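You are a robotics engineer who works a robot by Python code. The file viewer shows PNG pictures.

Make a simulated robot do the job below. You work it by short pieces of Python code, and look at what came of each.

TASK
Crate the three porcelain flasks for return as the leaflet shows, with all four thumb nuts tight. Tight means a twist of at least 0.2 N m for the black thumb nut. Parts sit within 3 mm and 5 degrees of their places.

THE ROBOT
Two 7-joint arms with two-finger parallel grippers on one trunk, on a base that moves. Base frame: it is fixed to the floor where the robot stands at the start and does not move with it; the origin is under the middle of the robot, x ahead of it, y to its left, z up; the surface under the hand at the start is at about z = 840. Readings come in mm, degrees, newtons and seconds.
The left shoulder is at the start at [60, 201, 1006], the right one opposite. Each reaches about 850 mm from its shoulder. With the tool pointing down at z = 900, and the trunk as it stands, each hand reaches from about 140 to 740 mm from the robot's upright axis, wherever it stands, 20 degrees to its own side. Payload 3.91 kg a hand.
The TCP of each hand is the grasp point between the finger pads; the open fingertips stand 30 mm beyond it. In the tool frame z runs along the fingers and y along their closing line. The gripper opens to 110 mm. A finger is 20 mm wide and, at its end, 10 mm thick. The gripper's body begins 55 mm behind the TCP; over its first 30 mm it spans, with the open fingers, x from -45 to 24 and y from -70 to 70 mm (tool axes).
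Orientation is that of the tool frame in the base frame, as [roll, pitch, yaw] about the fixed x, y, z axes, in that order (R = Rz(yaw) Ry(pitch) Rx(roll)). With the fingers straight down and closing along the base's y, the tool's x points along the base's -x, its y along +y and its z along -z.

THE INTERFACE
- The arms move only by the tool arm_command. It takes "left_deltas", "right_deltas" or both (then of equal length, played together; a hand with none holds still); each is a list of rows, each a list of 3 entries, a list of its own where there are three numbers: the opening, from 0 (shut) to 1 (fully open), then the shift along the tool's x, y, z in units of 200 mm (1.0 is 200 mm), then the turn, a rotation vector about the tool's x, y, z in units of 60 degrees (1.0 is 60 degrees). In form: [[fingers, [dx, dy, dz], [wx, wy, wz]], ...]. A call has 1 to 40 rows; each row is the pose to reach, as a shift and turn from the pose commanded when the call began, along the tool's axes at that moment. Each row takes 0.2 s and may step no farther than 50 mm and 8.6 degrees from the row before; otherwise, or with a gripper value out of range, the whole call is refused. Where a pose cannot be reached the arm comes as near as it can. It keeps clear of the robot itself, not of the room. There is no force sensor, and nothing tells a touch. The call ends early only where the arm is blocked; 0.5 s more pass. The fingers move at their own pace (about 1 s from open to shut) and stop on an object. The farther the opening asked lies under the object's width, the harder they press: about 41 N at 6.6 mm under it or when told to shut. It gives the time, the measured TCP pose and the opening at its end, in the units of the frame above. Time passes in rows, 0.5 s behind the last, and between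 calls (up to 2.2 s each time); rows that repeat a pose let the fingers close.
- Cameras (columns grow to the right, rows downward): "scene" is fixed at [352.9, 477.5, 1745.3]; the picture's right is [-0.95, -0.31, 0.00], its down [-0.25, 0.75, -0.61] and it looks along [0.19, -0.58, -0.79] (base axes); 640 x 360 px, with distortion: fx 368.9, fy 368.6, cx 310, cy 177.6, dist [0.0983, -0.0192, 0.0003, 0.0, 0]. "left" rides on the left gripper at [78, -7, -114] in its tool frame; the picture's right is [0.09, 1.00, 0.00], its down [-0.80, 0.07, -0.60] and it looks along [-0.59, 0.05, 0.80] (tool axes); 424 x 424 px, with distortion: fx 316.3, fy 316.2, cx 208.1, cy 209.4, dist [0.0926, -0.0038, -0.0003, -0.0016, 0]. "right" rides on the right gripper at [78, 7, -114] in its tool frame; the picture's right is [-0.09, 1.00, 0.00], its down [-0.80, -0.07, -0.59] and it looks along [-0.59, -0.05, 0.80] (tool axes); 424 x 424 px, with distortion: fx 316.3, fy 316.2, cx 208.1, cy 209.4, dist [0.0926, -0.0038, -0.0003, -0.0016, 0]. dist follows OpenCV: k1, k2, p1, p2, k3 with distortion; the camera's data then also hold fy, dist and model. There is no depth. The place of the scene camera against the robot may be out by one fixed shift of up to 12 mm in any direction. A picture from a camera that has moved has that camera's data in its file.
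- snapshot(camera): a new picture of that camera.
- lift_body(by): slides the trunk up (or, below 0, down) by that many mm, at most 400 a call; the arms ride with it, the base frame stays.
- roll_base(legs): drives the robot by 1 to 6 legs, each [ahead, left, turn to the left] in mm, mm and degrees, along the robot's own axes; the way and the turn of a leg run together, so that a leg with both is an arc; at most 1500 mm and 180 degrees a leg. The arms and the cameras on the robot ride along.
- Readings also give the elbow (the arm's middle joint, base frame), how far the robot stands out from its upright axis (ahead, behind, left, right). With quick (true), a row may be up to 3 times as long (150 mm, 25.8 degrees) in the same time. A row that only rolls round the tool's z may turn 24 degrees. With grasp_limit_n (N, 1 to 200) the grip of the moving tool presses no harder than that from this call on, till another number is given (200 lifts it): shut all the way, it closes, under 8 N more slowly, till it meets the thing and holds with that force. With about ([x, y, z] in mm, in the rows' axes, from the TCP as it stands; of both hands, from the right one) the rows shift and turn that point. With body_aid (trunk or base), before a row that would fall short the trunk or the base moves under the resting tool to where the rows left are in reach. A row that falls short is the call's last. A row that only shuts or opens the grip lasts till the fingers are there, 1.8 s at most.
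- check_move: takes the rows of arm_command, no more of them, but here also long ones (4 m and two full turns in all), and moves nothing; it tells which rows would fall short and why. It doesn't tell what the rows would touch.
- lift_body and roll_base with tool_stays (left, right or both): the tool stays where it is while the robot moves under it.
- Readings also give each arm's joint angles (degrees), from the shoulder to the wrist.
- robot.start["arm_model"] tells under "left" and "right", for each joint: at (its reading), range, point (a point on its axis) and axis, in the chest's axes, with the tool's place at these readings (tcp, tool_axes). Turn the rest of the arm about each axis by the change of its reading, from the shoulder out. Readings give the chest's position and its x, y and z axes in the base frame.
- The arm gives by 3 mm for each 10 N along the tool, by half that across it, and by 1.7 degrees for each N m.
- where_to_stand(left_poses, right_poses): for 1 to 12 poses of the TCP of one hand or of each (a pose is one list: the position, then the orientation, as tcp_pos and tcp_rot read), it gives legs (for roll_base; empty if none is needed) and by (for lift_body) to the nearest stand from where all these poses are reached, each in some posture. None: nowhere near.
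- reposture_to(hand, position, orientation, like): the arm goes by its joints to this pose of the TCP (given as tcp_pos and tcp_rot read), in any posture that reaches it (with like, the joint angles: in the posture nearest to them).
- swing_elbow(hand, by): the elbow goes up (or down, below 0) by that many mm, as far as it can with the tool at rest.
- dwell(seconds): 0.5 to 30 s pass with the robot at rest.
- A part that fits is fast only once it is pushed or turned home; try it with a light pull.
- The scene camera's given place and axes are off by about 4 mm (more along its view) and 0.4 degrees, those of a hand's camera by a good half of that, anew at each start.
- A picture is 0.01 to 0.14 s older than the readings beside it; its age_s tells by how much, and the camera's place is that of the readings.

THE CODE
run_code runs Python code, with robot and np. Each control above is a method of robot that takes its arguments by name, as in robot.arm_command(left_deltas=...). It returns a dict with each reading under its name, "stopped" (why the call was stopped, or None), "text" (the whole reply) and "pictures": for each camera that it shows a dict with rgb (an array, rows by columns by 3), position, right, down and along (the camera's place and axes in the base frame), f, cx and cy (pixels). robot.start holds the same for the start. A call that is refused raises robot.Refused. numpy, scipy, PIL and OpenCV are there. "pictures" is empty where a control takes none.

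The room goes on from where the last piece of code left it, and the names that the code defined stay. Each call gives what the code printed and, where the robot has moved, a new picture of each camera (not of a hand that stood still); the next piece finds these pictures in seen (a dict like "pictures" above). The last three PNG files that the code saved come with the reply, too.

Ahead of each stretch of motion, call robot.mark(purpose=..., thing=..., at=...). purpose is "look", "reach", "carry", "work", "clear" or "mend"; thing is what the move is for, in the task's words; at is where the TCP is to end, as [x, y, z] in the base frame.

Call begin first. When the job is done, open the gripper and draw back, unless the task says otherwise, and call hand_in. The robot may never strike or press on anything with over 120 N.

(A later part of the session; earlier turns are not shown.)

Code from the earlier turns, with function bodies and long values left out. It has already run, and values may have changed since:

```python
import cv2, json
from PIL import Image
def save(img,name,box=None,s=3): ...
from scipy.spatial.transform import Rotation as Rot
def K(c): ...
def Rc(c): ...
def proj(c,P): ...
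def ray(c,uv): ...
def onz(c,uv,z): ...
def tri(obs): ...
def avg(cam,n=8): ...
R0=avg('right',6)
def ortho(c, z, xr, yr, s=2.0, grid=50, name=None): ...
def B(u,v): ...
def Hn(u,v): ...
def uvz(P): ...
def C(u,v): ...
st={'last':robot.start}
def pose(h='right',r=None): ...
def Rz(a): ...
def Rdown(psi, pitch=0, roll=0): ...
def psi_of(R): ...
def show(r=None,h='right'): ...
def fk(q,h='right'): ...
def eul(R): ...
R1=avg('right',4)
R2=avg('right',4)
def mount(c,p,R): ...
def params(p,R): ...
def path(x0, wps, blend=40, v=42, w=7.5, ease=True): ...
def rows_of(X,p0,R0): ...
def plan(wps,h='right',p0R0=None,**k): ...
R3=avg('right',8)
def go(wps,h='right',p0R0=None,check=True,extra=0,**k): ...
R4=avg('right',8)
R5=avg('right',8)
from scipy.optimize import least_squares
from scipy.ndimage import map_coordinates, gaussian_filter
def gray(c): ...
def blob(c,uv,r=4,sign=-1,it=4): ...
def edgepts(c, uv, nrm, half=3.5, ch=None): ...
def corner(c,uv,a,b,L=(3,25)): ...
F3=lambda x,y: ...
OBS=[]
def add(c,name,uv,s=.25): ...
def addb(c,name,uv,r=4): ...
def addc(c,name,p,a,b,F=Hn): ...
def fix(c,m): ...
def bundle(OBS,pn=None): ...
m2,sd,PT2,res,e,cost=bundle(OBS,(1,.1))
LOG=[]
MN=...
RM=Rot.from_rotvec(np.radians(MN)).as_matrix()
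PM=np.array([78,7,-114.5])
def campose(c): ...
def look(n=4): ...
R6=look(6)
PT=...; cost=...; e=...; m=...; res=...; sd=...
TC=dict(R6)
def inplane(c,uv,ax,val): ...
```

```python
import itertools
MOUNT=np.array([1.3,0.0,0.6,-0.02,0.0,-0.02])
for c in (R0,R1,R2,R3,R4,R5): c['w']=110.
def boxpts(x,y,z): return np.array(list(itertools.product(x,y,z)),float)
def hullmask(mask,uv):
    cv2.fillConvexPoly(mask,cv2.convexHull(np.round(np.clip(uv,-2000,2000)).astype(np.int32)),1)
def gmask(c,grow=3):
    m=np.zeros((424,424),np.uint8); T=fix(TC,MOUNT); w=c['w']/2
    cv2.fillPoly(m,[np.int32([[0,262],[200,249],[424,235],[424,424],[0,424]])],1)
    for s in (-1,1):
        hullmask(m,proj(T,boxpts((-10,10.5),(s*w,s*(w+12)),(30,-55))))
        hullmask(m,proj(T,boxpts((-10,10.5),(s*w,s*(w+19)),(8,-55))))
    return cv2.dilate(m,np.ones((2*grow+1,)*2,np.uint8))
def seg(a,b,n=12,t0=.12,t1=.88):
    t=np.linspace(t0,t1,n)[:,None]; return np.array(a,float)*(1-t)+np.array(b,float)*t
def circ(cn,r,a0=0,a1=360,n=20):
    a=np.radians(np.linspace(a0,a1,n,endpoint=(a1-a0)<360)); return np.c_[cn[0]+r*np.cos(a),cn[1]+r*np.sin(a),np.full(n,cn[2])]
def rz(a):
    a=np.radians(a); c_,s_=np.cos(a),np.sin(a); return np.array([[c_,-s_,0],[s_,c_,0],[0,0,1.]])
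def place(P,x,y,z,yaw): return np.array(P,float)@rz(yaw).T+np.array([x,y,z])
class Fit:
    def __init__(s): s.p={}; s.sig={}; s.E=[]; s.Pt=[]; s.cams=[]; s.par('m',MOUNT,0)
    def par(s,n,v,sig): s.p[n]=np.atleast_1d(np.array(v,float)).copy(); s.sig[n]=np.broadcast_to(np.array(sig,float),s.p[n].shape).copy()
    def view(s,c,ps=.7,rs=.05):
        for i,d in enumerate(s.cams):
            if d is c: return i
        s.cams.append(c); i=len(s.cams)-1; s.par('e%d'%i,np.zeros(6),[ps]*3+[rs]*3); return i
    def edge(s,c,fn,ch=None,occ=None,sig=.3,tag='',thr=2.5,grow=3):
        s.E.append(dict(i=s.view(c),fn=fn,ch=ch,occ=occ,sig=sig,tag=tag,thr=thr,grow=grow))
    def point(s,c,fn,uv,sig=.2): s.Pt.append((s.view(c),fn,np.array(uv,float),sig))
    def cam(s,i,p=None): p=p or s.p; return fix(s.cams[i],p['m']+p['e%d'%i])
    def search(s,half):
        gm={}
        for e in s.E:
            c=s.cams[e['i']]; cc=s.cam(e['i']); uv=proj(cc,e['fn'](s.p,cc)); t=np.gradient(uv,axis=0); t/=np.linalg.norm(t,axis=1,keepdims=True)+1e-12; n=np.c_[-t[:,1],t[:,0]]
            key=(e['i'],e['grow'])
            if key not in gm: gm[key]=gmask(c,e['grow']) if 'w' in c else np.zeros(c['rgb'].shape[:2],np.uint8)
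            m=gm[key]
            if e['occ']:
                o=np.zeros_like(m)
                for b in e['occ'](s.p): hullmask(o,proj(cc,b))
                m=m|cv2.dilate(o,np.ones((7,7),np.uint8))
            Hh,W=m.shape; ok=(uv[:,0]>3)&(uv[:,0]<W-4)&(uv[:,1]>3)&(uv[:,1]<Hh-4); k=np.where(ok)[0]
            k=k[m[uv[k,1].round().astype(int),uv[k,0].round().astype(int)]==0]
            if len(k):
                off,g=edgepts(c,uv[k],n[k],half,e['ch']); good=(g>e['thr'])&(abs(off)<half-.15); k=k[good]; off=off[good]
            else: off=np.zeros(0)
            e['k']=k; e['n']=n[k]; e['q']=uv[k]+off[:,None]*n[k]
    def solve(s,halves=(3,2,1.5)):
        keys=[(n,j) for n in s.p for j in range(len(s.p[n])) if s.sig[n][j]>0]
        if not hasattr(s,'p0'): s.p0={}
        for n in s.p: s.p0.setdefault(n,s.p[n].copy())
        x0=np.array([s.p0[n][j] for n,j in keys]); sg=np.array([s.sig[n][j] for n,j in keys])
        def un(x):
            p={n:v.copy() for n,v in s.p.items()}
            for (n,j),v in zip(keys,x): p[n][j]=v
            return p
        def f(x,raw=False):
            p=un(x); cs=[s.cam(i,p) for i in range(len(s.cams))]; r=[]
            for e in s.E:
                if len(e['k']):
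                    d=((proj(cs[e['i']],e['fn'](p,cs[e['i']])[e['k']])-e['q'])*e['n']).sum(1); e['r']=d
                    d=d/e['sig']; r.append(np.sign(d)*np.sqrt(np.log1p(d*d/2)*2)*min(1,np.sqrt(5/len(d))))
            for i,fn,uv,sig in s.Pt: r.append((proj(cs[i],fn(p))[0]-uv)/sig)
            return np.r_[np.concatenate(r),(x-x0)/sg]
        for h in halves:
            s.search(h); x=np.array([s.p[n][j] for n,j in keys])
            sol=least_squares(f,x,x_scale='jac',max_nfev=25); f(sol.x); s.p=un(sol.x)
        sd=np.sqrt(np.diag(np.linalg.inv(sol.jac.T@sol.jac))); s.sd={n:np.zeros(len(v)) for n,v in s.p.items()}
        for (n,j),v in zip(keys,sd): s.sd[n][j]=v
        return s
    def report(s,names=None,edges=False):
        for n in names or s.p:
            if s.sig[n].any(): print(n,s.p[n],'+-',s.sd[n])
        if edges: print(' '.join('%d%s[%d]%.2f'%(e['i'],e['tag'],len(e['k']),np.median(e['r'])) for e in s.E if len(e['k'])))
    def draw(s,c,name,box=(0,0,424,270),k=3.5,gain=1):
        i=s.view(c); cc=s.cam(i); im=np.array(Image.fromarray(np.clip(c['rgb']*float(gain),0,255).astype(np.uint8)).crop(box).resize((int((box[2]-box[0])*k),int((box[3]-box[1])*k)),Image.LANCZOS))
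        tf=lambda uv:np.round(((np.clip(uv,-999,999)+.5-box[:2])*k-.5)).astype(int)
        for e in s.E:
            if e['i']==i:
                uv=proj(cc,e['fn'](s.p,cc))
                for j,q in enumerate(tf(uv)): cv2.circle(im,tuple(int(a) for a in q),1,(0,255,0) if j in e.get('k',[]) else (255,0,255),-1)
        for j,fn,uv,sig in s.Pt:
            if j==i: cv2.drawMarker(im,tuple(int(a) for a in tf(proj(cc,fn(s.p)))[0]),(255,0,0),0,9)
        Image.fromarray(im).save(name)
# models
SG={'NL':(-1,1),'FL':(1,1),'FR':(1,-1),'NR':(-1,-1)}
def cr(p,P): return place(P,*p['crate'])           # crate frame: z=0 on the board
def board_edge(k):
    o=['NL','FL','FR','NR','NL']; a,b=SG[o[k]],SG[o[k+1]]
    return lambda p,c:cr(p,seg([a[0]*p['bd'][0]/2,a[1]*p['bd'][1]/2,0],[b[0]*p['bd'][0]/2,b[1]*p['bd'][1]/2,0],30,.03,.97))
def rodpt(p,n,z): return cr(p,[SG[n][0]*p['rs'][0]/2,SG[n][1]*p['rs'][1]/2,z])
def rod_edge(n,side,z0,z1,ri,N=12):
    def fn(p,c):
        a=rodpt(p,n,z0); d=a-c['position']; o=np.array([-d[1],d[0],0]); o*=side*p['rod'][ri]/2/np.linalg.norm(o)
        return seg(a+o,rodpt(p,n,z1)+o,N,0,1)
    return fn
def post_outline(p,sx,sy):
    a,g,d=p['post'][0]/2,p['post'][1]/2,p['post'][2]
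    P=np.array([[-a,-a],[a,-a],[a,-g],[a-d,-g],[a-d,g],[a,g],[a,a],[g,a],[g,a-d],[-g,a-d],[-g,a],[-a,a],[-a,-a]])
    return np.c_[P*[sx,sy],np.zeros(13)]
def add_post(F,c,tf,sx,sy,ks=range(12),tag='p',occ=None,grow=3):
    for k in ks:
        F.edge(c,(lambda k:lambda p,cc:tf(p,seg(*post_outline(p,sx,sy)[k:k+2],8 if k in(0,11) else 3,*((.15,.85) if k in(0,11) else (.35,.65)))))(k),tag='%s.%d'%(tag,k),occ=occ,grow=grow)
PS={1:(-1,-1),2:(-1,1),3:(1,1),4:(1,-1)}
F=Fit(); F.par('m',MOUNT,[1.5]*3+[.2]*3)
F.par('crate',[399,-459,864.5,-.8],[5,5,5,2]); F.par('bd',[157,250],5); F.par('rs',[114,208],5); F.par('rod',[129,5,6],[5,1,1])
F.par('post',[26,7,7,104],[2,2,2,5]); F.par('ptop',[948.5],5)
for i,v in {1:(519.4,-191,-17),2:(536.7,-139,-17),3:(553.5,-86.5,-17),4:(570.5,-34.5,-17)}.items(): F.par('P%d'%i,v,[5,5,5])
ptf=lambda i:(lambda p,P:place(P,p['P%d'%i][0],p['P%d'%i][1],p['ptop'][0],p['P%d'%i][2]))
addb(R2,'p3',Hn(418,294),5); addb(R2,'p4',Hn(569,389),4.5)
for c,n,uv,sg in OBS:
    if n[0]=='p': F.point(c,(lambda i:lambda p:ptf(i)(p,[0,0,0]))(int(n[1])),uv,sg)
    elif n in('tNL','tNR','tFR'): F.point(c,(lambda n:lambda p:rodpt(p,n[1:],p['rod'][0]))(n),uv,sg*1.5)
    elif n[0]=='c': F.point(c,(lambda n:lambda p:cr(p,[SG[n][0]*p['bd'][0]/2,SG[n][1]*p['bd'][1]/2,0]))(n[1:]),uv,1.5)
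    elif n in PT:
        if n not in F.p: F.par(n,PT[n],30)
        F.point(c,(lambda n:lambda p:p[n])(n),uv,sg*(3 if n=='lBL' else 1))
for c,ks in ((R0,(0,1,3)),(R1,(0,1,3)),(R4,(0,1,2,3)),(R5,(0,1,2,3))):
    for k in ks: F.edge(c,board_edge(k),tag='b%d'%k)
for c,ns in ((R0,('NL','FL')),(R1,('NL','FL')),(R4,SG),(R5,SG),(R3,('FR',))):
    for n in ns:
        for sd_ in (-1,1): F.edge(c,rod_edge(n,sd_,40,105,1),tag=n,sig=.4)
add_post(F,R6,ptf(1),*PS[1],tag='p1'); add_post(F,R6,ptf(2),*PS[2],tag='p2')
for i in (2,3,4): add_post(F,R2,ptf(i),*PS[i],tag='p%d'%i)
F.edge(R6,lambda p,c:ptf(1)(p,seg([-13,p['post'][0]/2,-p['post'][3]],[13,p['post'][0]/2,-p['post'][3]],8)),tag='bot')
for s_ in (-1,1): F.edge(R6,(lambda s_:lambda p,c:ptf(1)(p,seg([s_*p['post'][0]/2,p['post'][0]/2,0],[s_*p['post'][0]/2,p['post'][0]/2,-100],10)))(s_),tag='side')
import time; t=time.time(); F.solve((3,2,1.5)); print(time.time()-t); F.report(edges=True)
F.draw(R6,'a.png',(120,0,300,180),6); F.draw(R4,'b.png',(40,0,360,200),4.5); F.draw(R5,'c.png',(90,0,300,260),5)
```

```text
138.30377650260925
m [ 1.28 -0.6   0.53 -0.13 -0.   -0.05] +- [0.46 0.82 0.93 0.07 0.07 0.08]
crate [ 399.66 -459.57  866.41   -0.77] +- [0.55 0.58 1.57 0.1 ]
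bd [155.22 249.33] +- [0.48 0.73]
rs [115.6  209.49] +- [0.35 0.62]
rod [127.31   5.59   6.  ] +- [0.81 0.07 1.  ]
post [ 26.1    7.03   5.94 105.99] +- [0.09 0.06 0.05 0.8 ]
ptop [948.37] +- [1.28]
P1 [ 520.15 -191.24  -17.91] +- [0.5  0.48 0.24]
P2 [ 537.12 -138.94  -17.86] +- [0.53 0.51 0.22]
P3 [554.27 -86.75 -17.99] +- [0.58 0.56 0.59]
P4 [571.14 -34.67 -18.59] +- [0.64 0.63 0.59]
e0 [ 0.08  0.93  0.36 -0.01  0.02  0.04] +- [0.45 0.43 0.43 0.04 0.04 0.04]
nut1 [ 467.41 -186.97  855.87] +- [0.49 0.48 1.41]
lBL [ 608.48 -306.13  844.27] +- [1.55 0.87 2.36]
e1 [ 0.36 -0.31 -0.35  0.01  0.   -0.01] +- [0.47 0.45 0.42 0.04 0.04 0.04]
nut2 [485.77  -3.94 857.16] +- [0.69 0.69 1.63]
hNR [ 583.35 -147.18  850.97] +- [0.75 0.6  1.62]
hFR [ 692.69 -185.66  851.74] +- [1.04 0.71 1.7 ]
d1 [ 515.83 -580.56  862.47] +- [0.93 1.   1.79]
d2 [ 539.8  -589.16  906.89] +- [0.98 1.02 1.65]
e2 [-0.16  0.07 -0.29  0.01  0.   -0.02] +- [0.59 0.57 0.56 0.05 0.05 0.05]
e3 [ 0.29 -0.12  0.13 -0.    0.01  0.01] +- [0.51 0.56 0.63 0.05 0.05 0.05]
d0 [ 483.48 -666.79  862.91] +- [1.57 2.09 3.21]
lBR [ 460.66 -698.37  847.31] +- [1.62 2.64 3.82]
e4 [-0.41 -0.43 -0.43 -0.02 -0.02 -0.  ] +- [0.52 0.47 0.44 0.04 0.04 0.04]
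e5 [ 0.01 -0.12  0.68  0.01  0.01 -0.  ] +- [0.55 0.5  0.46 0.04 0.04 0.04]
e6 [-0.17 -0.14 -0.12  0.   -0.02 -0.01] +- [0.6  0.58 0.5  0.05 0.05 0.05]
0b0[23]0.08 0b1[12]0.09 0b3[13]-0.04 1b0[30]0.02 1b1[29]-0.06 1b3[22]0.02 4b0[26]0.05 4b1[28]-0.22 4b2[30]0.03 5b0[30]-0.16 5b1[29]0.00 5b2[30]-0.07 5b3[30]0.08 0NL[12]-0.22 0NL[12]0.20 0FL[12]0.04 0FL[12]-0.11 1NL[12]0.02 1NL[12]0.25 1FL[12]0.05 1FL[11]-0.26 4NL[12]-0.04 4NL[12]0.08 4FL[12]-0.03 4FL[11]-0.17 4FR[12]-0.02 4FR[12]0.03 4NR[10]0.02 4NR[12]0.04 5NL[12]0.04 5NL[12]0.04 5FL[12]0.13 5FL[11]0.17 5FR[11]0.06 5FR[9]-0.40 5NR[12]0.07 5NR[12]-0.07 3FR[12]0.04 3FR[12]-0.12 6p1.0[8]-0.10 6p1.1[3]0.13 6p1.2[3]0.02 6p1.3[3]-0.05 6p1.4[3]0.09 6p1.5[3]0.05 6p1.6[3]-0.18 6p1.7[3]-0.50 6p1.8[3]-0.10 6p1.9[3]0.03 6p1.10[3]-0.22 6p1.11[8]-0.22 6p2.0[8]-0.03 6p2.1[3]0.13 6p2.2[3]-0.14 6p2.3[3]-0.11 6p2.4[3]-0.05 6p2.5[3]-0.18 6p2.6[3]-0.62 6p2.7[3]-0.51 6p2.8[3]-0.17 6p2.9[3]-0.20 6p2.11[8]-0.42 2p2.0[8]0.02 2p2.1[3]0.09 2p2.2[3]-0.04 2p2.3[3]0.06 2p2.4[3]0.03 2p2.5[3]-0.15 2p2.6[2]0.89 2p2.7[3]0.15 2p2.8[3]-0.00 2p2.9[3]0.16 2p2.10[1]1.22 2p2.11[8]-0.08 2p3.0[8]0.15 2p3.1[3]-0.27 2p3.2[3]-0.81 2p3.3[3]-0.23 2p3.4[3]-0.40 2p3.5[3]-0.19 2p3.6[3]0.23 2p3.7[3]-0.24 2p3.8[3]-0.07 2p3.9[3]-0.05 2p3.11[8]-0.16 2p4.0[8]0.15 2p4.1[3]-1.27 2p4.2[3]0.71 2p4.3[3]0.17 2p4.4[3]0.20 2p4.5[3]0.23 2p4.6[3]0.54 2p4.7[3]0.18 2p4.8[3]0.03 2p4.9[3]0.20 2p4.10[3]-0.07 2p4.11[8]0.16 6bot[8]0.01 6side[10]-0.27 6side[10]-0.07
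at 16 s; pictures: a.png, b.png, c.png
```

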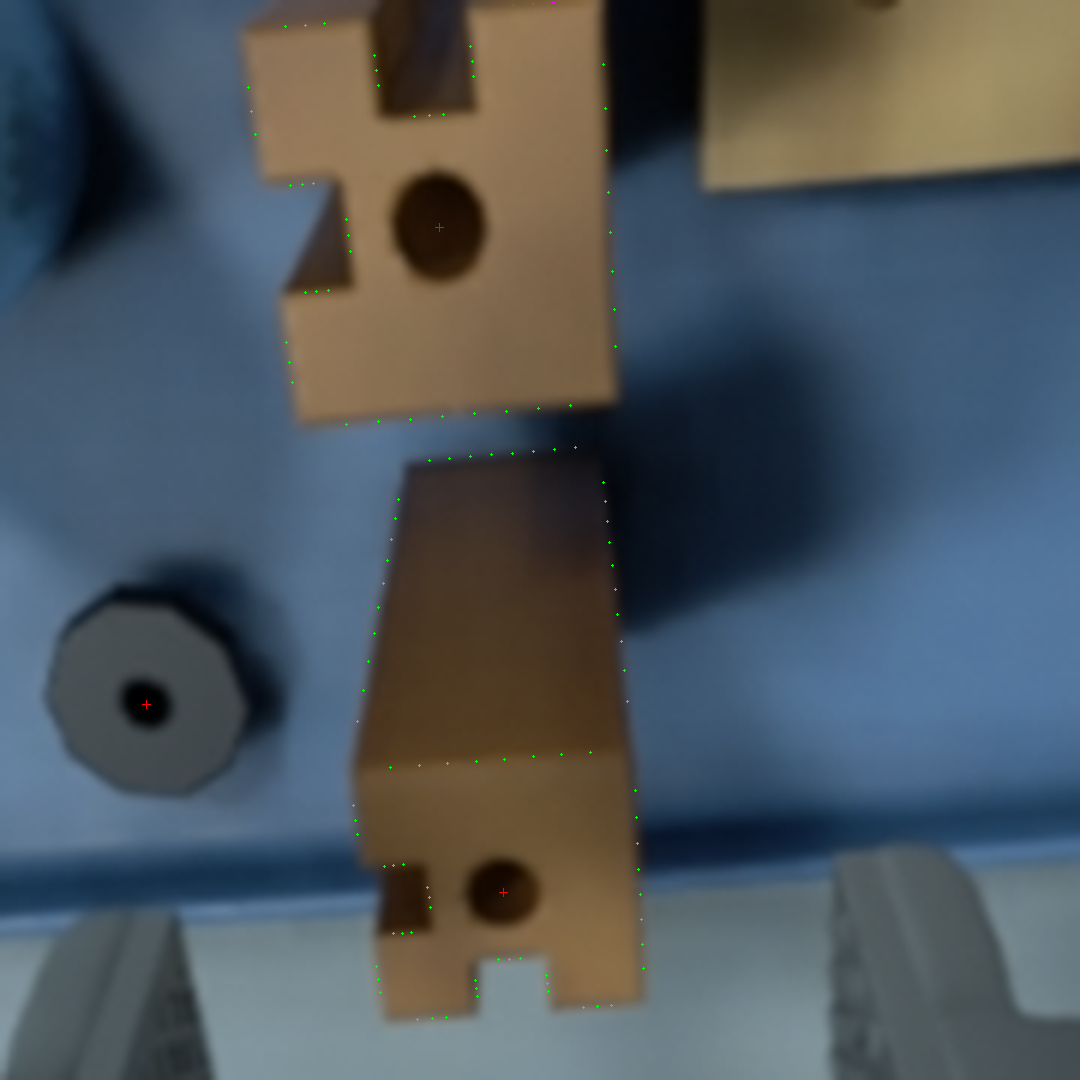

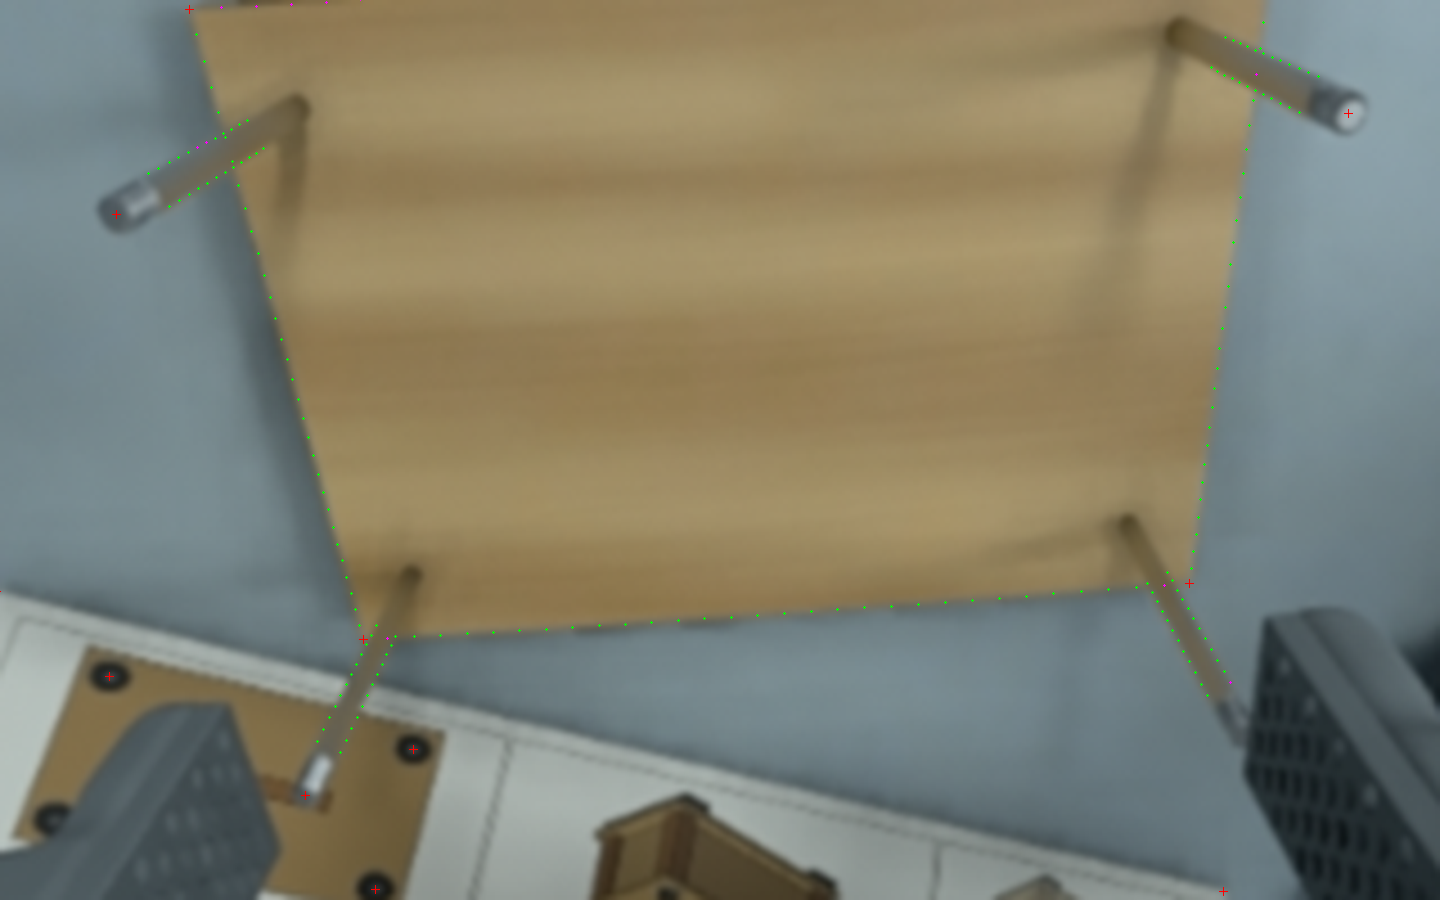

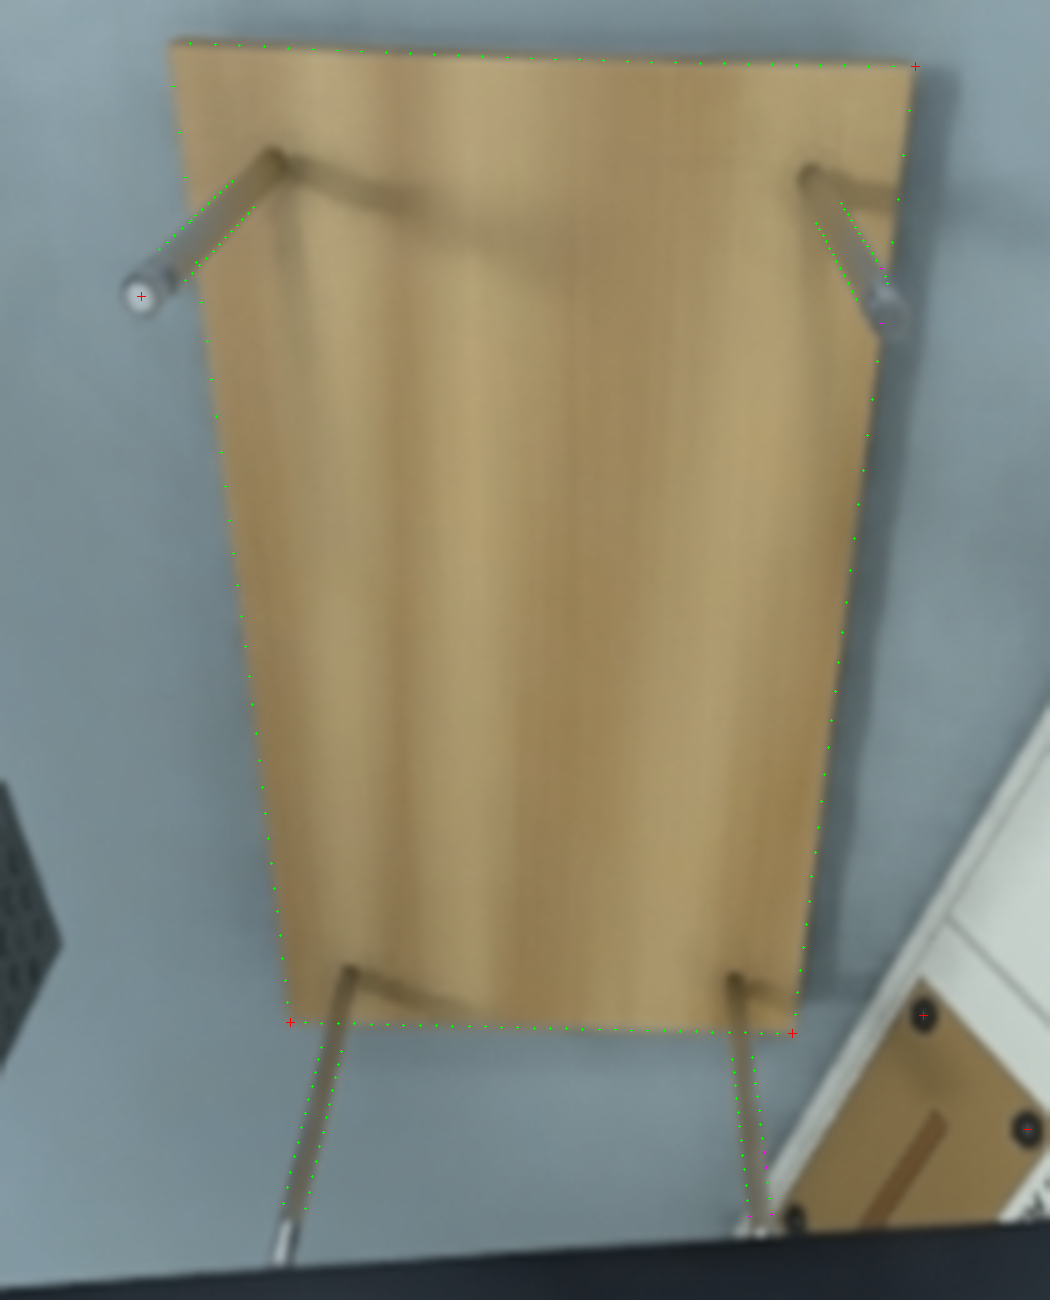

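```python
F0=F; MOUNT=F.p['m'].copy()
def est(F,c): return campose(fix(c,F.p['e%d'%F.view(c)]))
_Rc=Rc
def Rc(c): 
    if 'M' in c and c.get('Mk') is c['right']: return c['M']
    c['M']=_Rc(c); c['Mk']=c['right']; return c['M']
def fix(c,m):
    M=Rc(c); M2=cv2.Rodrigues(np.radians(m[3:6]))[0].T@M
    c2={k:c[k] for k in ('f','fy','cx','cy','dist','rgb')}; c2['position']=c['position']+M.T@m[:3]
    c2['right'],c2['down'],c2['along']=M2; c2['M']=M2; c2['Mk']=c2['right']; return c2
robot.mark(purpose='reach',thing='first corner post',at=[520.1,-191.2,944])
go([[520.1,-191.2,944,-107.9,0,0,46]],p0R0=est(F,R6),v=30)
R7=look(4)
save(R7['rgb'],'a.png',(100,0,320,260),4)
```

```text
right t 17.3 p [ 519.4 -190.   943.6] psi -108.10 z-axis [-0.1   0.03] w 51.1 q [-14.2, 42.8, -79.3, 114.3, 45.2, 45.4, 44.1] stopped None chest [76.8, 129.1, 1115.0]
cam-derived [ 519.71 -190.54  942.95 -107.97    0.03   -0.08] read [ 519.4 -190.   943.6 -108.1   -0.    -0.1]
at 17 s; pictures: scene, right, a.png
```

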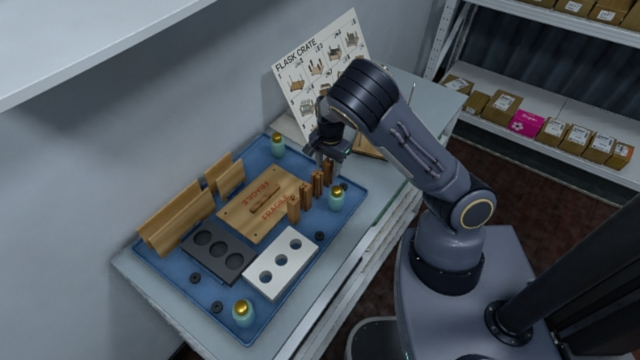

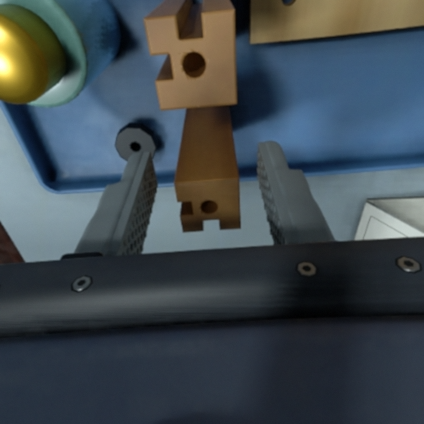

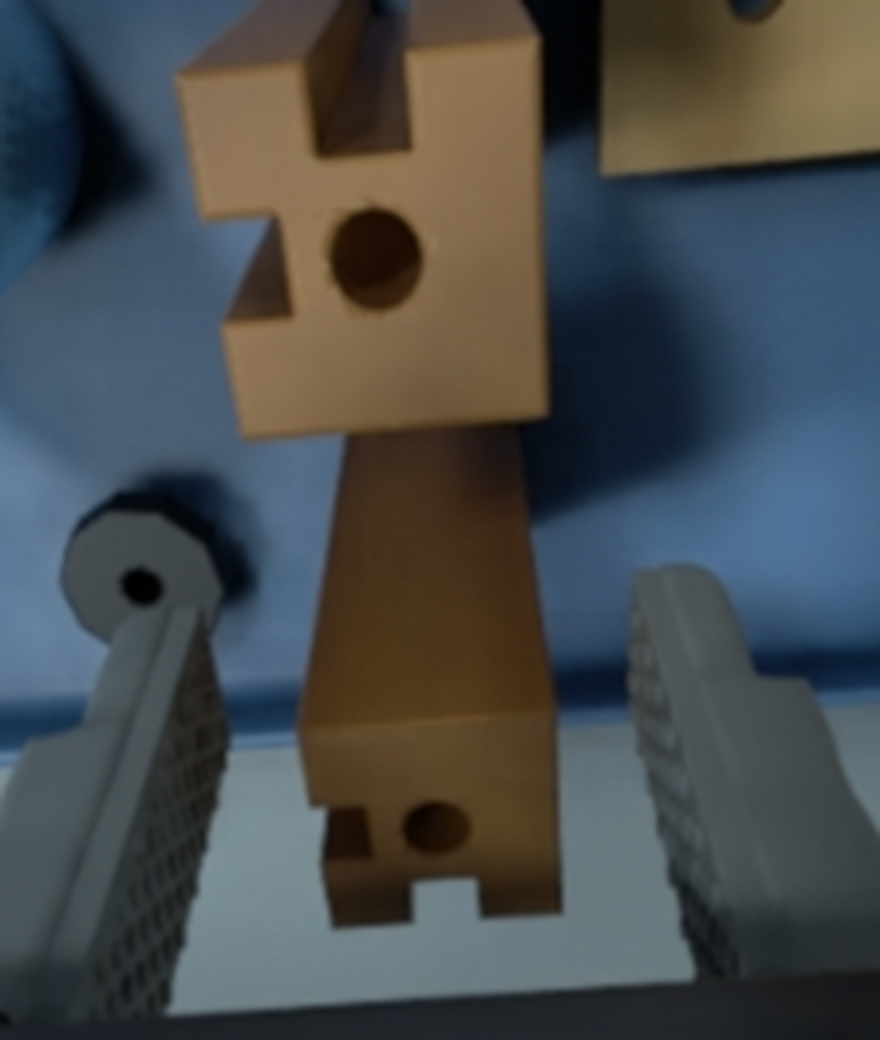

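```python
CR={'crate':F0.p['crate'].copy(),'bd':np.array([155.8,250.]),'rs':np.array([116.,210.]),'rod':np.array([128.,5.6,6])}; CR['crate'][2]=865.5
def cur(c=None):
    c=c or LOG[-1]; p1,R1_=campose(c); p2,R2_=c['tcp']
    return .6*p1+.4*p2, Rot.from_matrix([R1_,R2_]).mean(weights=[.6,.4]).as_matrix()
def grip_go(w,wps,p0R0=None,pre=1,**k):
    lim={a:k.pop(a) for a in ('grasp_limit_n',) if a in k}
    st['w']['right']=w
    X,rows=plan(wps,'right',p0R0 or cur(),**k); rows=[[w/110,[0,0,0],[0,0,0]]]*pre+rows
    assert len(rows)<=40,len(rows)
    t=robot.check_move(right_deltas=rows)['text']
    if 'every row is in reach' not in t: print('CHECK:',t); raise RuntimeError('not in reach')
    r=robot.arm_command(right_deltas=rows,**lim); st['last']=r; st['w']['right']=X[-1][6]; st['cmd']=X[-1].copy(); show()
    if r['stopped']: print(r['text'])
tp=rodpt(CR,'FL',128); print(tp)
robot.mark(purpose='carry',thing='first corner post',at=[float(tp[0]),float(tp[1]),961])
p,_=cur()
grip_go(0,[[p[0],p[1],1075,-107.9,0,0,0],[490,-270,1160,-99,0,0,0],[tp[0],tp[1],1160,-90.8,0,0,0]],pre=2,blend=[60,40])
R8=look(6)
save(R8['rgb'],'a.png',(0,0,424,270),3.5)
```

```text
[ 459.07 -355.36  993.5 ]
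right t 20.6 p [ 462.9 -358.  1160.9] psi -90.80 z-axis [0.2 0.2] w 25.5 q [-17.4, 15.1, -100.4, 84.8, 12.3, 78.0, 30.0] stopped None chest [76.0, 127.9, 1114.6]
cam-derived [ 462.45 -357.11 1160.58  -90.61   -0.21    0.34] read [ 462.9 -358.  1160.9  -90.8   -0.2    0.2]
at 21 s; pictures: scene, right, a.png
```

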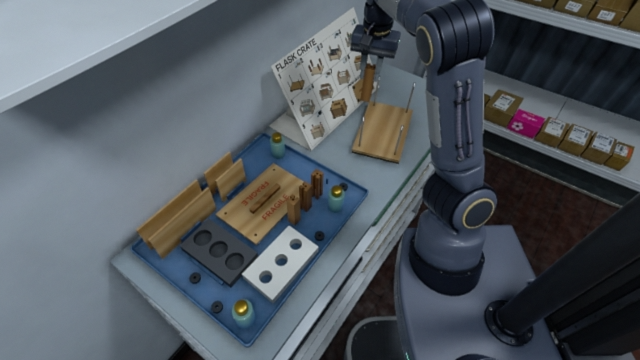

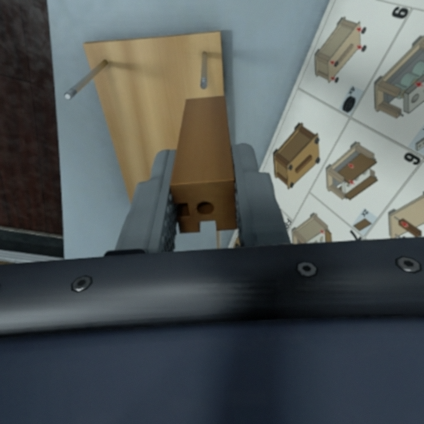

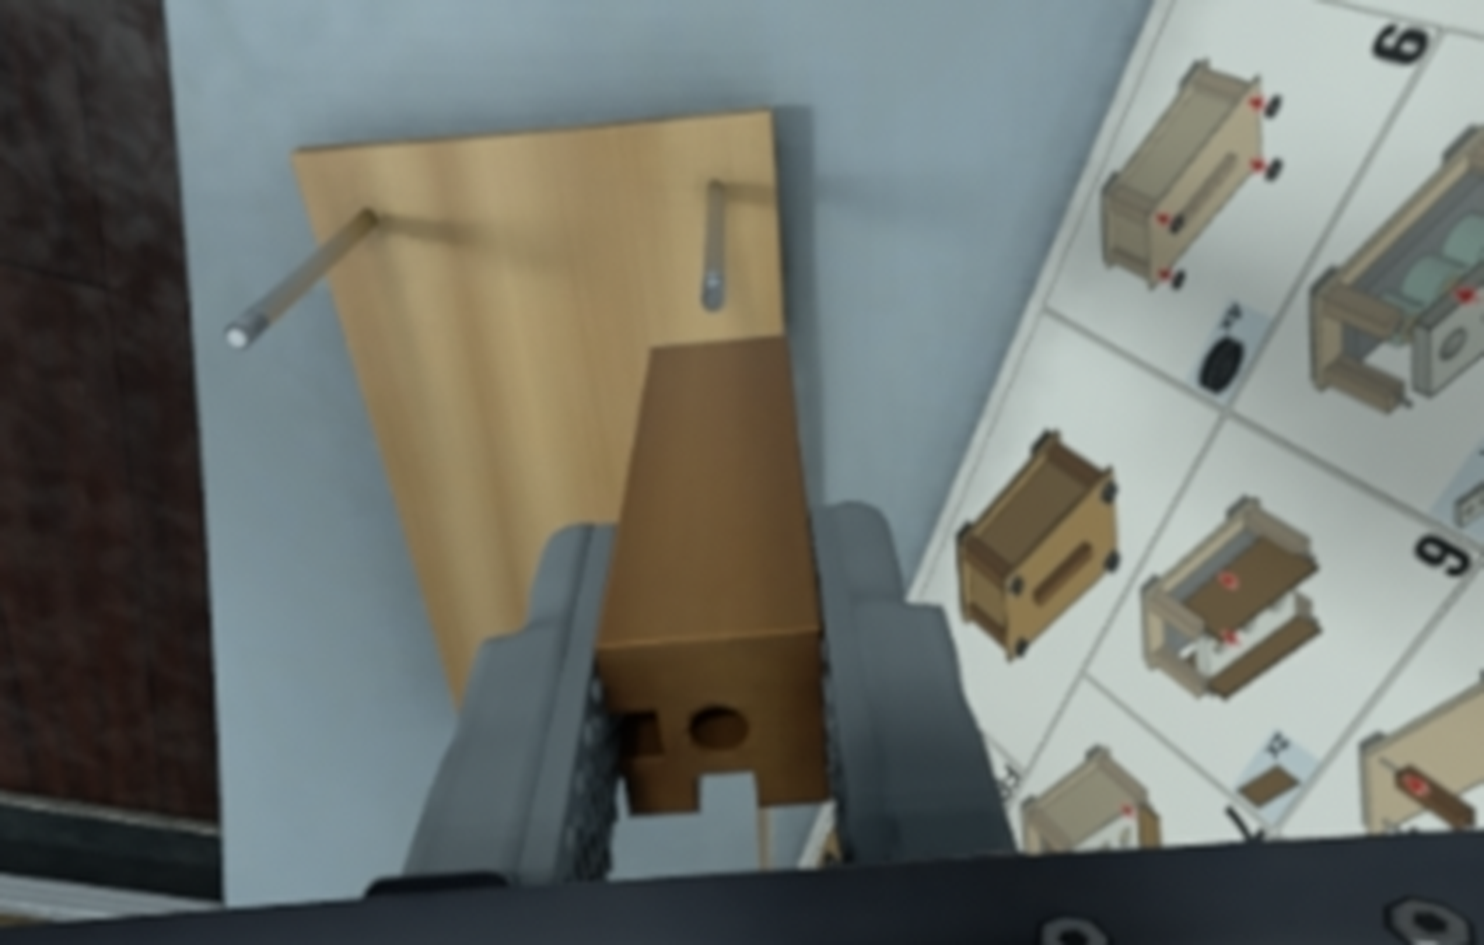

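```python
def toolview(c):
    if 'tv' not in c:
        t={k:c[k] for k in ('f','fy','cx','cy','dist','rgb','w')}; t['position']=PM.copy(); t['right'],t['down'],t['along']=RM.T; c['tv']=t
    return c['tv']
def Rv(v): return cv2.Rodrigues(np.radians(np.array(v,float)))[0]
def held(p,P): return (np.array(P,float)@p['R0'].reshape(3,3).T)@Rv(p['h'][3:]).T+p['h'][:3]   # object frame -> tool frame
POST=np.array([26.05,7.03,5.95,106.])
def fit_post_inhand(c,i,psi,h0=(0,0,-5,0,0,0),name='a.png',halves=(4,2,1.5)):
    G=Fit(); t=toolview(c); G.view(t,0,0); G.par('post',POST,0); G.par('h',h0,[3,2,2,2,3,2])
    R0_=Rdown(psi).T; G.par('R0',R0_.ravel(),0)      # object axes = crate axes when the hand looks along psi
    near=R0_.T@np.array([1,0,0.]); side=R0_.T@np.array([0,1,0.]); a=POST[0]/2
    out=post_outline(G.p,*PS[i])
    for k in range(12):
        mid=(out[k]+out[k+1])/2
        if abs(abs(mid@side)-a)<.1: continue
        G.edge(t,(lambda k:lambda p,cc:held(p,seg(*out[k:k+2],8 if k in(0,11) else 3,*((.15,.85) if k in(0,11) else (.35,.65)))))(k),tag='t%d'%k,grow=0,thr=1.5,sig=.4)
    G.edge(t,lambda p,cc:held(p,circ([0,0,0],p['hr'][0],n=16)),tag='hole',grow=0,thr=1.5,sig=.4); G.par('hr',[3.5],.3)
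    L=np.array([0,0,-POST[3]])
    for s_ in (-1,1):
        G.edge(t,(lambda s_:lambda p,cc:held(p,seg(near*a+side*s_*a+L,near*a+side*s_*5+L,5,.25,.9)))(s_),tag='bot')
        G.edge(t,(lambda s_:lambda p,cc:held(p,seg(near*a+side*s_*a,near*a+side*s_*a+L,14,.42,.93)))(s_),tag='side',grow=1)
    G.solve(halves); G.report(['h','hr'],True); print('bottom in tool',held(G.p,L))
    if name: G.draw(t,name,(150,80,270,250),6,1.5)
    return G
def postbox(p,n): 
    return rodpt(p,n,0)+boxpts((-13,13),(-13,13),(0,106))@rz(p['crate'][3]).T
def fit_crate(c,rods=SG,posts=(),heldbox=None,name='b.png',box=(0,0,424,270),k=3,halves=(4,2,1.5),csig=(2,2,0,.5),extra=None,boards=range(4),occx=None):
    G=Fit(); G.view(c,.7,.05)
    for n,v in CR.items(): G.par(n,v,0)
    G.par('crate',CR['crate'],csig); G.par('post',POST,0)
    pc,Rc_=campose(c); hb=[np.array(b)@Rc_.T+pc for b in (heldbox or [])]
    occ=lambda p:hb+[postbox(p,n) for n in posts]+(occx(p) if occx else [])
    for kk in boards: G.edge(c,board_edge(kk),tag='b%d'%kk,occ=occ)
    for n in rods:
        if n in posts: continue
        for s_ in (-1,1): G.edge(c,rod_edge(n,s_,15,108,1,16),tag=n,sig=.4,occ=occ)
    if extra: extra(G,hb)
    G.solve(halves); G.report(['crate','e0'],True)
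    if name: G.draw(c,name,box,k)
    return G
t=time.time()
H=fit_post_inhand(R8,1,-90); hb=[held(H.p,boxpts((-13,13),(-13,13),(0,-106)))]
G=fit_crate(R8,heldbox=hb,box=(60,10,260,210),k=5); print(time.time()-t)
def want(H,Pw,Rw,Po):
    # tool pose that puts the held object's point Po at Pw with the object's axes Rw
    Rh=Rv(H.p['h'][3:])@H.p['R0'].reshape(3,3); R=Rw@Rh.T; return Pw-R@held(H.p,Po),R
pw,Rw=want(H,rodpt(G.p,'FL',128+5),rz(G.p['crate'][3]),[0,0,-106]); print('want',params(pw,Rw),'now',params(*est(G,R8)))
```

```text
h [-1.71 -0.08 -4.46 -0.33  0.41 -0.39] +- [0.26 0.07 0.35 0.1  0.1  0.29]
hr [3.55] +- [0.09]
0t0[7]0.35 0t2[1]0.17 0t3[3]-0.31 0t4[3]-0.38 0t6[3]-0.12 0t7[3]-0.12 0t8[3]0.09 0t9[3]0.55 0t10[3]0.06 0hole[16]-0.01 0bot[5]0.01 0side[14]0.11 0bot[5]0.08 0side[14]-0.10
bottom in tool [ -0.95   0.52 101.54]
crate [ 401.24 -459.6   865.5    -0.78] +- [0.73 0.72 0.   0.08]
e0 [-0.19  0.31 -0.4  -0.01 -0.02 -0.01] +- [0.66 0.6  0.55 0.05 0.05 0.05]
0b0[28]-0.01 0b1[7]-0.02 0b3[22]-0.13 0NL[16]-0.02 0NL[16]0.02 0FL[16]-0.04 0FL[16]0.12 0FR[4]-0.03 0FR[3]-1.19
6.268940687179565
want [ 460.76 -353.73 1100.03  -91.17    0.41   -0.32] now [ 462.21 -357.12 1161.1   -90.61   -0.2     0.32]
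at 21 s; pictures: a.png, b.png
```

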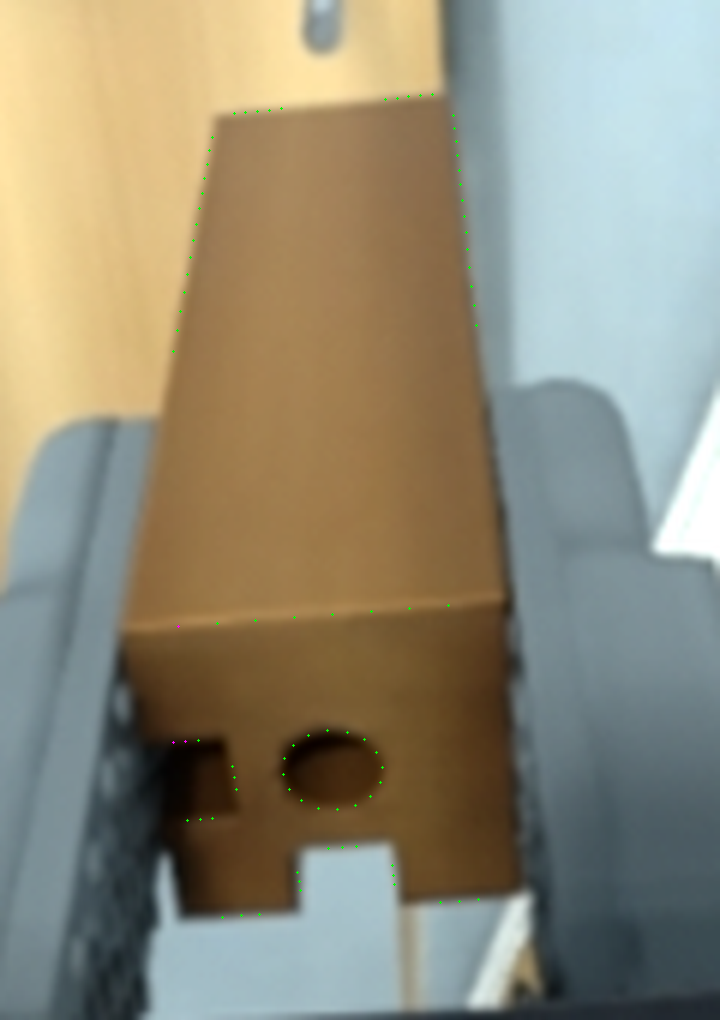

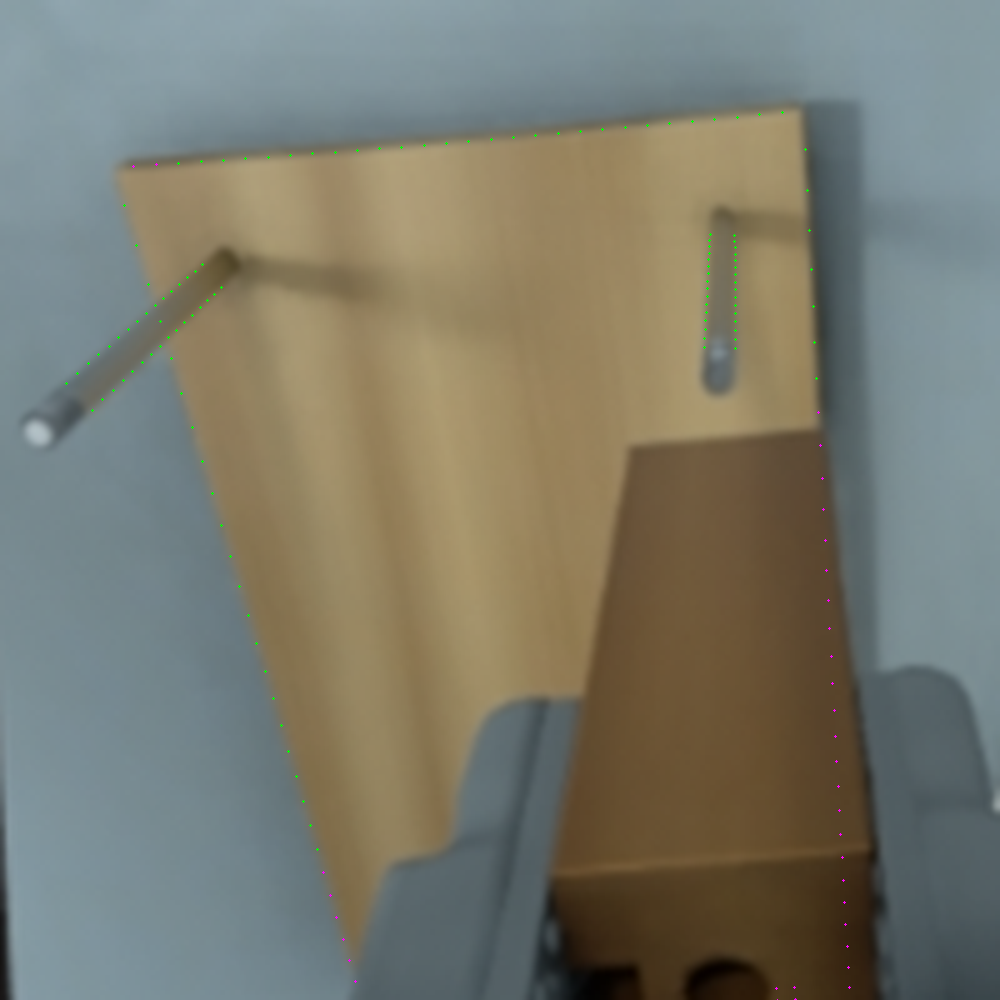

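```python
def goto(pw,Rw,now,w=None,via=None,**k):
    x=np.r_[params(pw,Rw),st['w']['right'] if w is None else w]
    return go((via or [])+[x],p0R0=now,**k)
goto(pw,Rw,est(G,R8),v=25)
R9=look(6)
H=fit_post_inhand(R9,1,-90,H.p['h'],name=None); hb=[held(H.p,boxpts((-13,13),(-13,13),(0,-106)))]
G=fit_crate(R9,heldbox=hb,box=(30,10,260,210),k=4.5)
def err(G,H,c,Po,Pw):
    p,R=est(G,c); return p+R@held(H.p,Po)-Pw
print('bottom - tip',err(G,H,R9,[0,0,-106],rodpt(G.p,'FL',128)),'top',err(G,H,R9,[0,0,0],rodpt(G.p,'FL',128)))
pw,Rw=want(H,rodpt(G.p,'FL',128+5),rz(G.p['crate'][3]),[0,0,-106]); print('want',params(pw,Rw),'now',params(*est(G,R9)))
```

```text
right t 22.0 p [ 461.7 -354.9 1096.1] psi -91.20 z-axis [-0.61 -0.69] w 25.5 q [-7.6, 17.2, -90.2, 93.2, 14.1, 66.8, 29.0] stopped None chest [76.1, 127.9, 1114.6]
cam-derived [ 460.63 -353.64 1095.52  -91.26    0.62   -0.51] read [ 461.7 -354.9 1096.1  -91.2    0.7   -0.6]
h [-1.79 -0.06 -4.38 -0.27  0.43 -0.38] +- [0.26 0.07 0.34 0.09 0.09 0.29]
hr [3.56] +- [0.09]
0t0[7]0.27 0t2[1]0.25 0t3[3]-0.37 0t4[3]-0.40 0t6[3]-0.10 0t7[3]-0.18 0t8[3]0.08 0t9[3]0.43 0t10[3]-0.03 0hole[16]-0.01 0bot[5]0.01 0side[14]0.08 0bot[5]0.08 0side[14]-0.04
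bottom in tool [ -1.     0.43 101.62]
crate [ 401.01 -458.95  865.5    -0.79] +- [0.72 0.7  0.   0.08]
e0 [-0.17  0.93 -1.08 -0.05  0.    0.01] +- [0.66 0.57 0.48 0.04 0.05 0.05]
0b0[30]-0.03 0b1[8]-0.08 0b2[15]-0.19 0b3[21]-0.01 0NL[16]-0.06 0NL[16]0.07 0FL[12]0.06 0FL[11]0.11 0FR[4]-0.43 0FR[4]0.22
bottom - tip [-0.5  -1.23  1.91] top [ -0.04  -0.79 107.91]
want [ 460.52 -353.   1100.11  -91.17    0.43   -0.27] now [ 460.47 -353.81 1097.01  -91.26    0.67   -0.51]
at 22 s; pictures: scene, right, b.png
```

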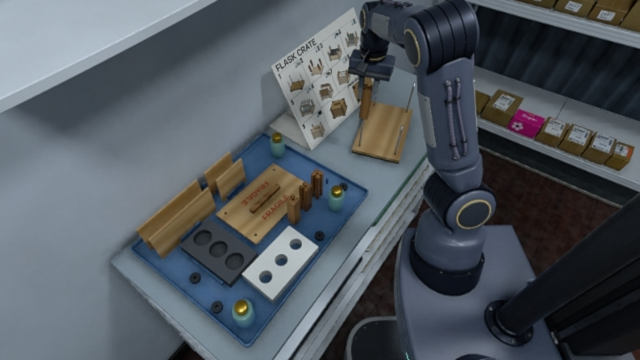

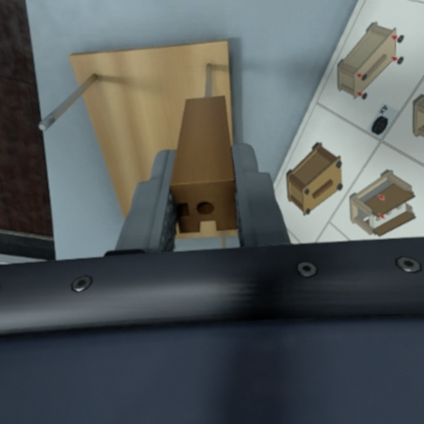

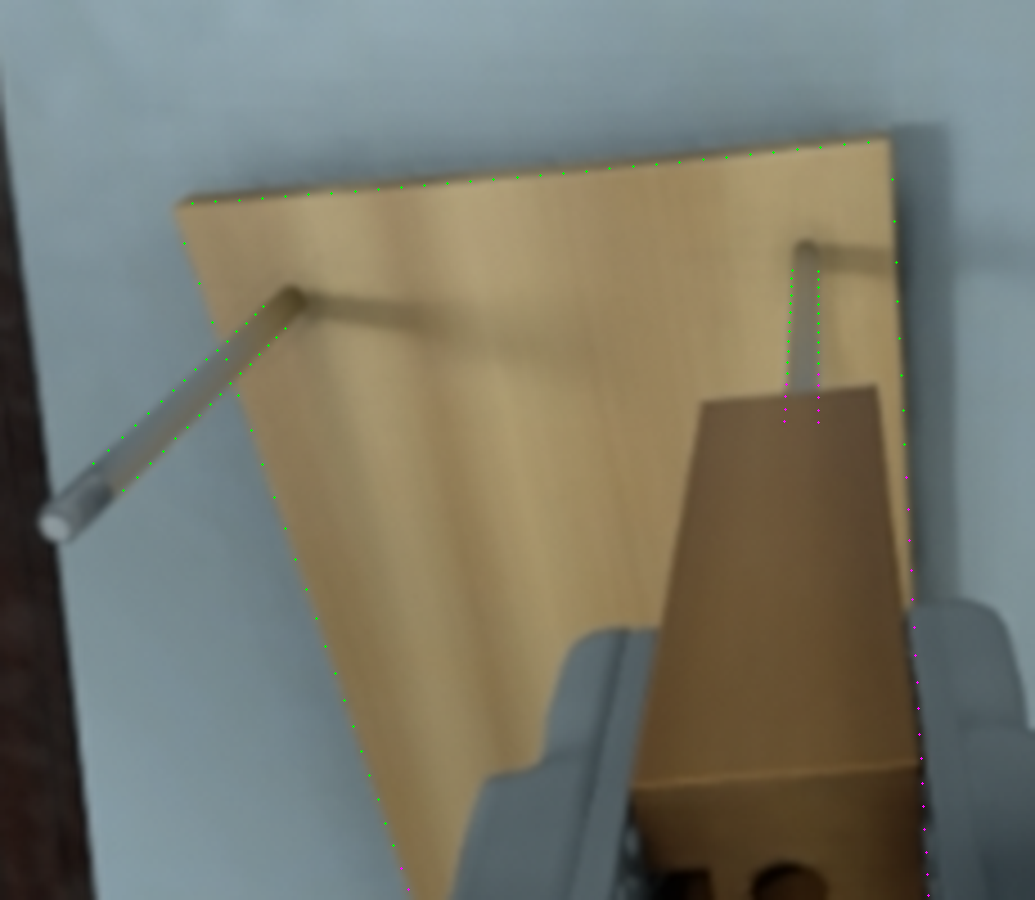

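```python
def rel(ds,w=None,R=None,quiet=False,**lim):
    # ds: list of [dx,dy,dz,dpsi] in base axes from the commanded pose
    R=cur()[1] if R is None else R; w=st['w']['right'] if w is None else w
    ws=w if hasattr(w,'__len__') else [w]*len(ds)
    rows=[[float(a/110),[float(b) for b in R.T@np.array(d[:3],float)/200],[float(b) for b in R.T@np.array([0,0,d[3] if len(d)>3 else 0.])/60]] for d,a in zip(ds,ws)]
    r=robot.arm_command(right_deltas=rows,**lim); st['last']=r; st['w']['right']=ws[-1]
    if not quiet: show()
    if r['stopped']: print(r['text'])
    return r
CR['crate']=np.array([400.7,-459.3,864.6,-0.78])
rel([[.5,1.2,.3]])
R10=look(6)
G=fit_crate(R10,heldbox=hb,name=None,csig=(2,2,1,.5))
print('bottom - tip',err(G,H,R10,[0,0,-106],rodpt(G.p,'FL',128)),'top',err(G,H,R10,[0,0,0],rodpt(G.p,'FL',128)))
```

```text
right t 22.6 p [ 462.4 -353.4 1096.3] psi -91.20 z-axis [-0.51 -0.59] w 25.5 q [-7.9, 17.2, -90.4, 93.2, 14.1, 66.9, 29.2] stopped None chest [76.0, 127.8, 1114.6]
cam-derived [ 461.27 -353.79 1095.46  -91.21    0.64   -0.58] read [ 462.4 -353.4 1096.3  -91.2    0.6   -0.5]
crate [ 400.84 -459.87  863.74   -0.81] +- [0.72 0.7  0.62 0.08]
e0 [-0.03  0.2  -0.38 -0.03  0.02  0.01] +- [0.66 0.64 0.61 0.05 0.05 0.05]
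0b0[29]-0.01 0b1[8]-0.02 0b2[16]-0.11 0b3[19]0.05 0NL[16]-0.02 0NL[16]0.06 0FL[11]0.05 0FL[11]0.10 0FR[4]-0.09 0FR[2]-0.09
bottom - tip [ 0.37 -0.25  2.58] top [  0.91   0.19 108.58]
at 23 s; pictures: scene
```

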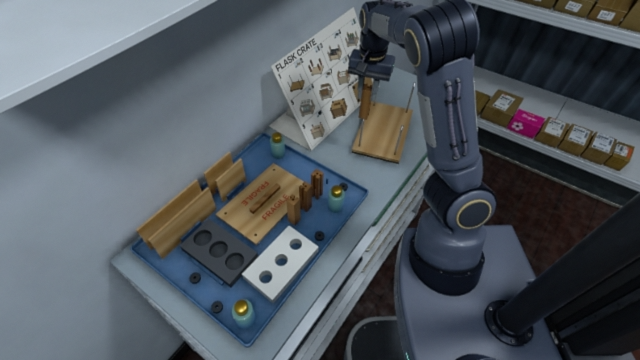

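```python
rel([[-.15,.1,-2],[-.3,.1,-4],[-.3,.1,-6.5],[-.3,.1,-9],[-.3,.1,-12]])
c=look(4)
H2=fit_post_inhand(c,1,-90,H.p['h'],name=None)
G=fit_crate(c,heldbox=hb,name=None,csig=(2,2,1,.5))
print('bottom - tip',err(G,H2,c,[0,0,-106],rodpt(G.p,'FL',128)),'top',err(G,H2,c,[0,0,0],rodpt(G.p,'FL',128)))
```

```text
right t 23.9 p [ 461.2 -353.9 1084.9] psi -91.20 z-axis [-0.51 -0.59] w 25.5 q [-5.4, 17.8, -88.2, 94.5, 14.9, 65.0, 28.4] stopped None chest [76.0, 127.8, 1114.6]
cam-derived [ 459.65 -353.13 1085.12  -91.18    0.61   -0.61] read [ 461.2 -353.9 1084.9  -91.2    0.6   -0.5]
h [-1.78 -0.06 -4.39 -0.24  0.42 -0.29] +- [0.26 0.08 0.34 0.09 0.09 0.29]
hr [3.56] +- [0.09]
0t0[7]0.29 0t2[1]0.27 0t3[3]-0.40 0t4[3]-0.40 0t6[3]-0.08 0t7[3]-0.19 0t8[3]0.10 0t9[3]0.48 0t10[3]-0.05 0hole[16]-0.05 0bot[5]0.02 0side[14]0.06 0bot[5]0.06 0side[14]-0.03
bottom in tool [ -1.     0.39 101.6 ]
crate [ 400.13 -459.33  864.87   -0.74] +- [0.72 0.7  0.62 0.08]
e0 [ 0.07 -0.09  0.1  -0.01  0.03  0.02] +- [0.66 0.64 0.61 0.05 0.05 0.05]
0b0[29]-0.01 0b1[10]-0.12 0b2[15]-0.07 0b3[20]0.12 0NL[16]-0.06 0NL[16]0.04 0FL[10]0.13 0FL[9]0.17 0FR[2]-0.29 0FR[2]0.26
bottom - tip [-0.39 -0.18 -9.45] top [ 0.24  0.19 96.55]
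at 24 s; pictures: scene, right
```

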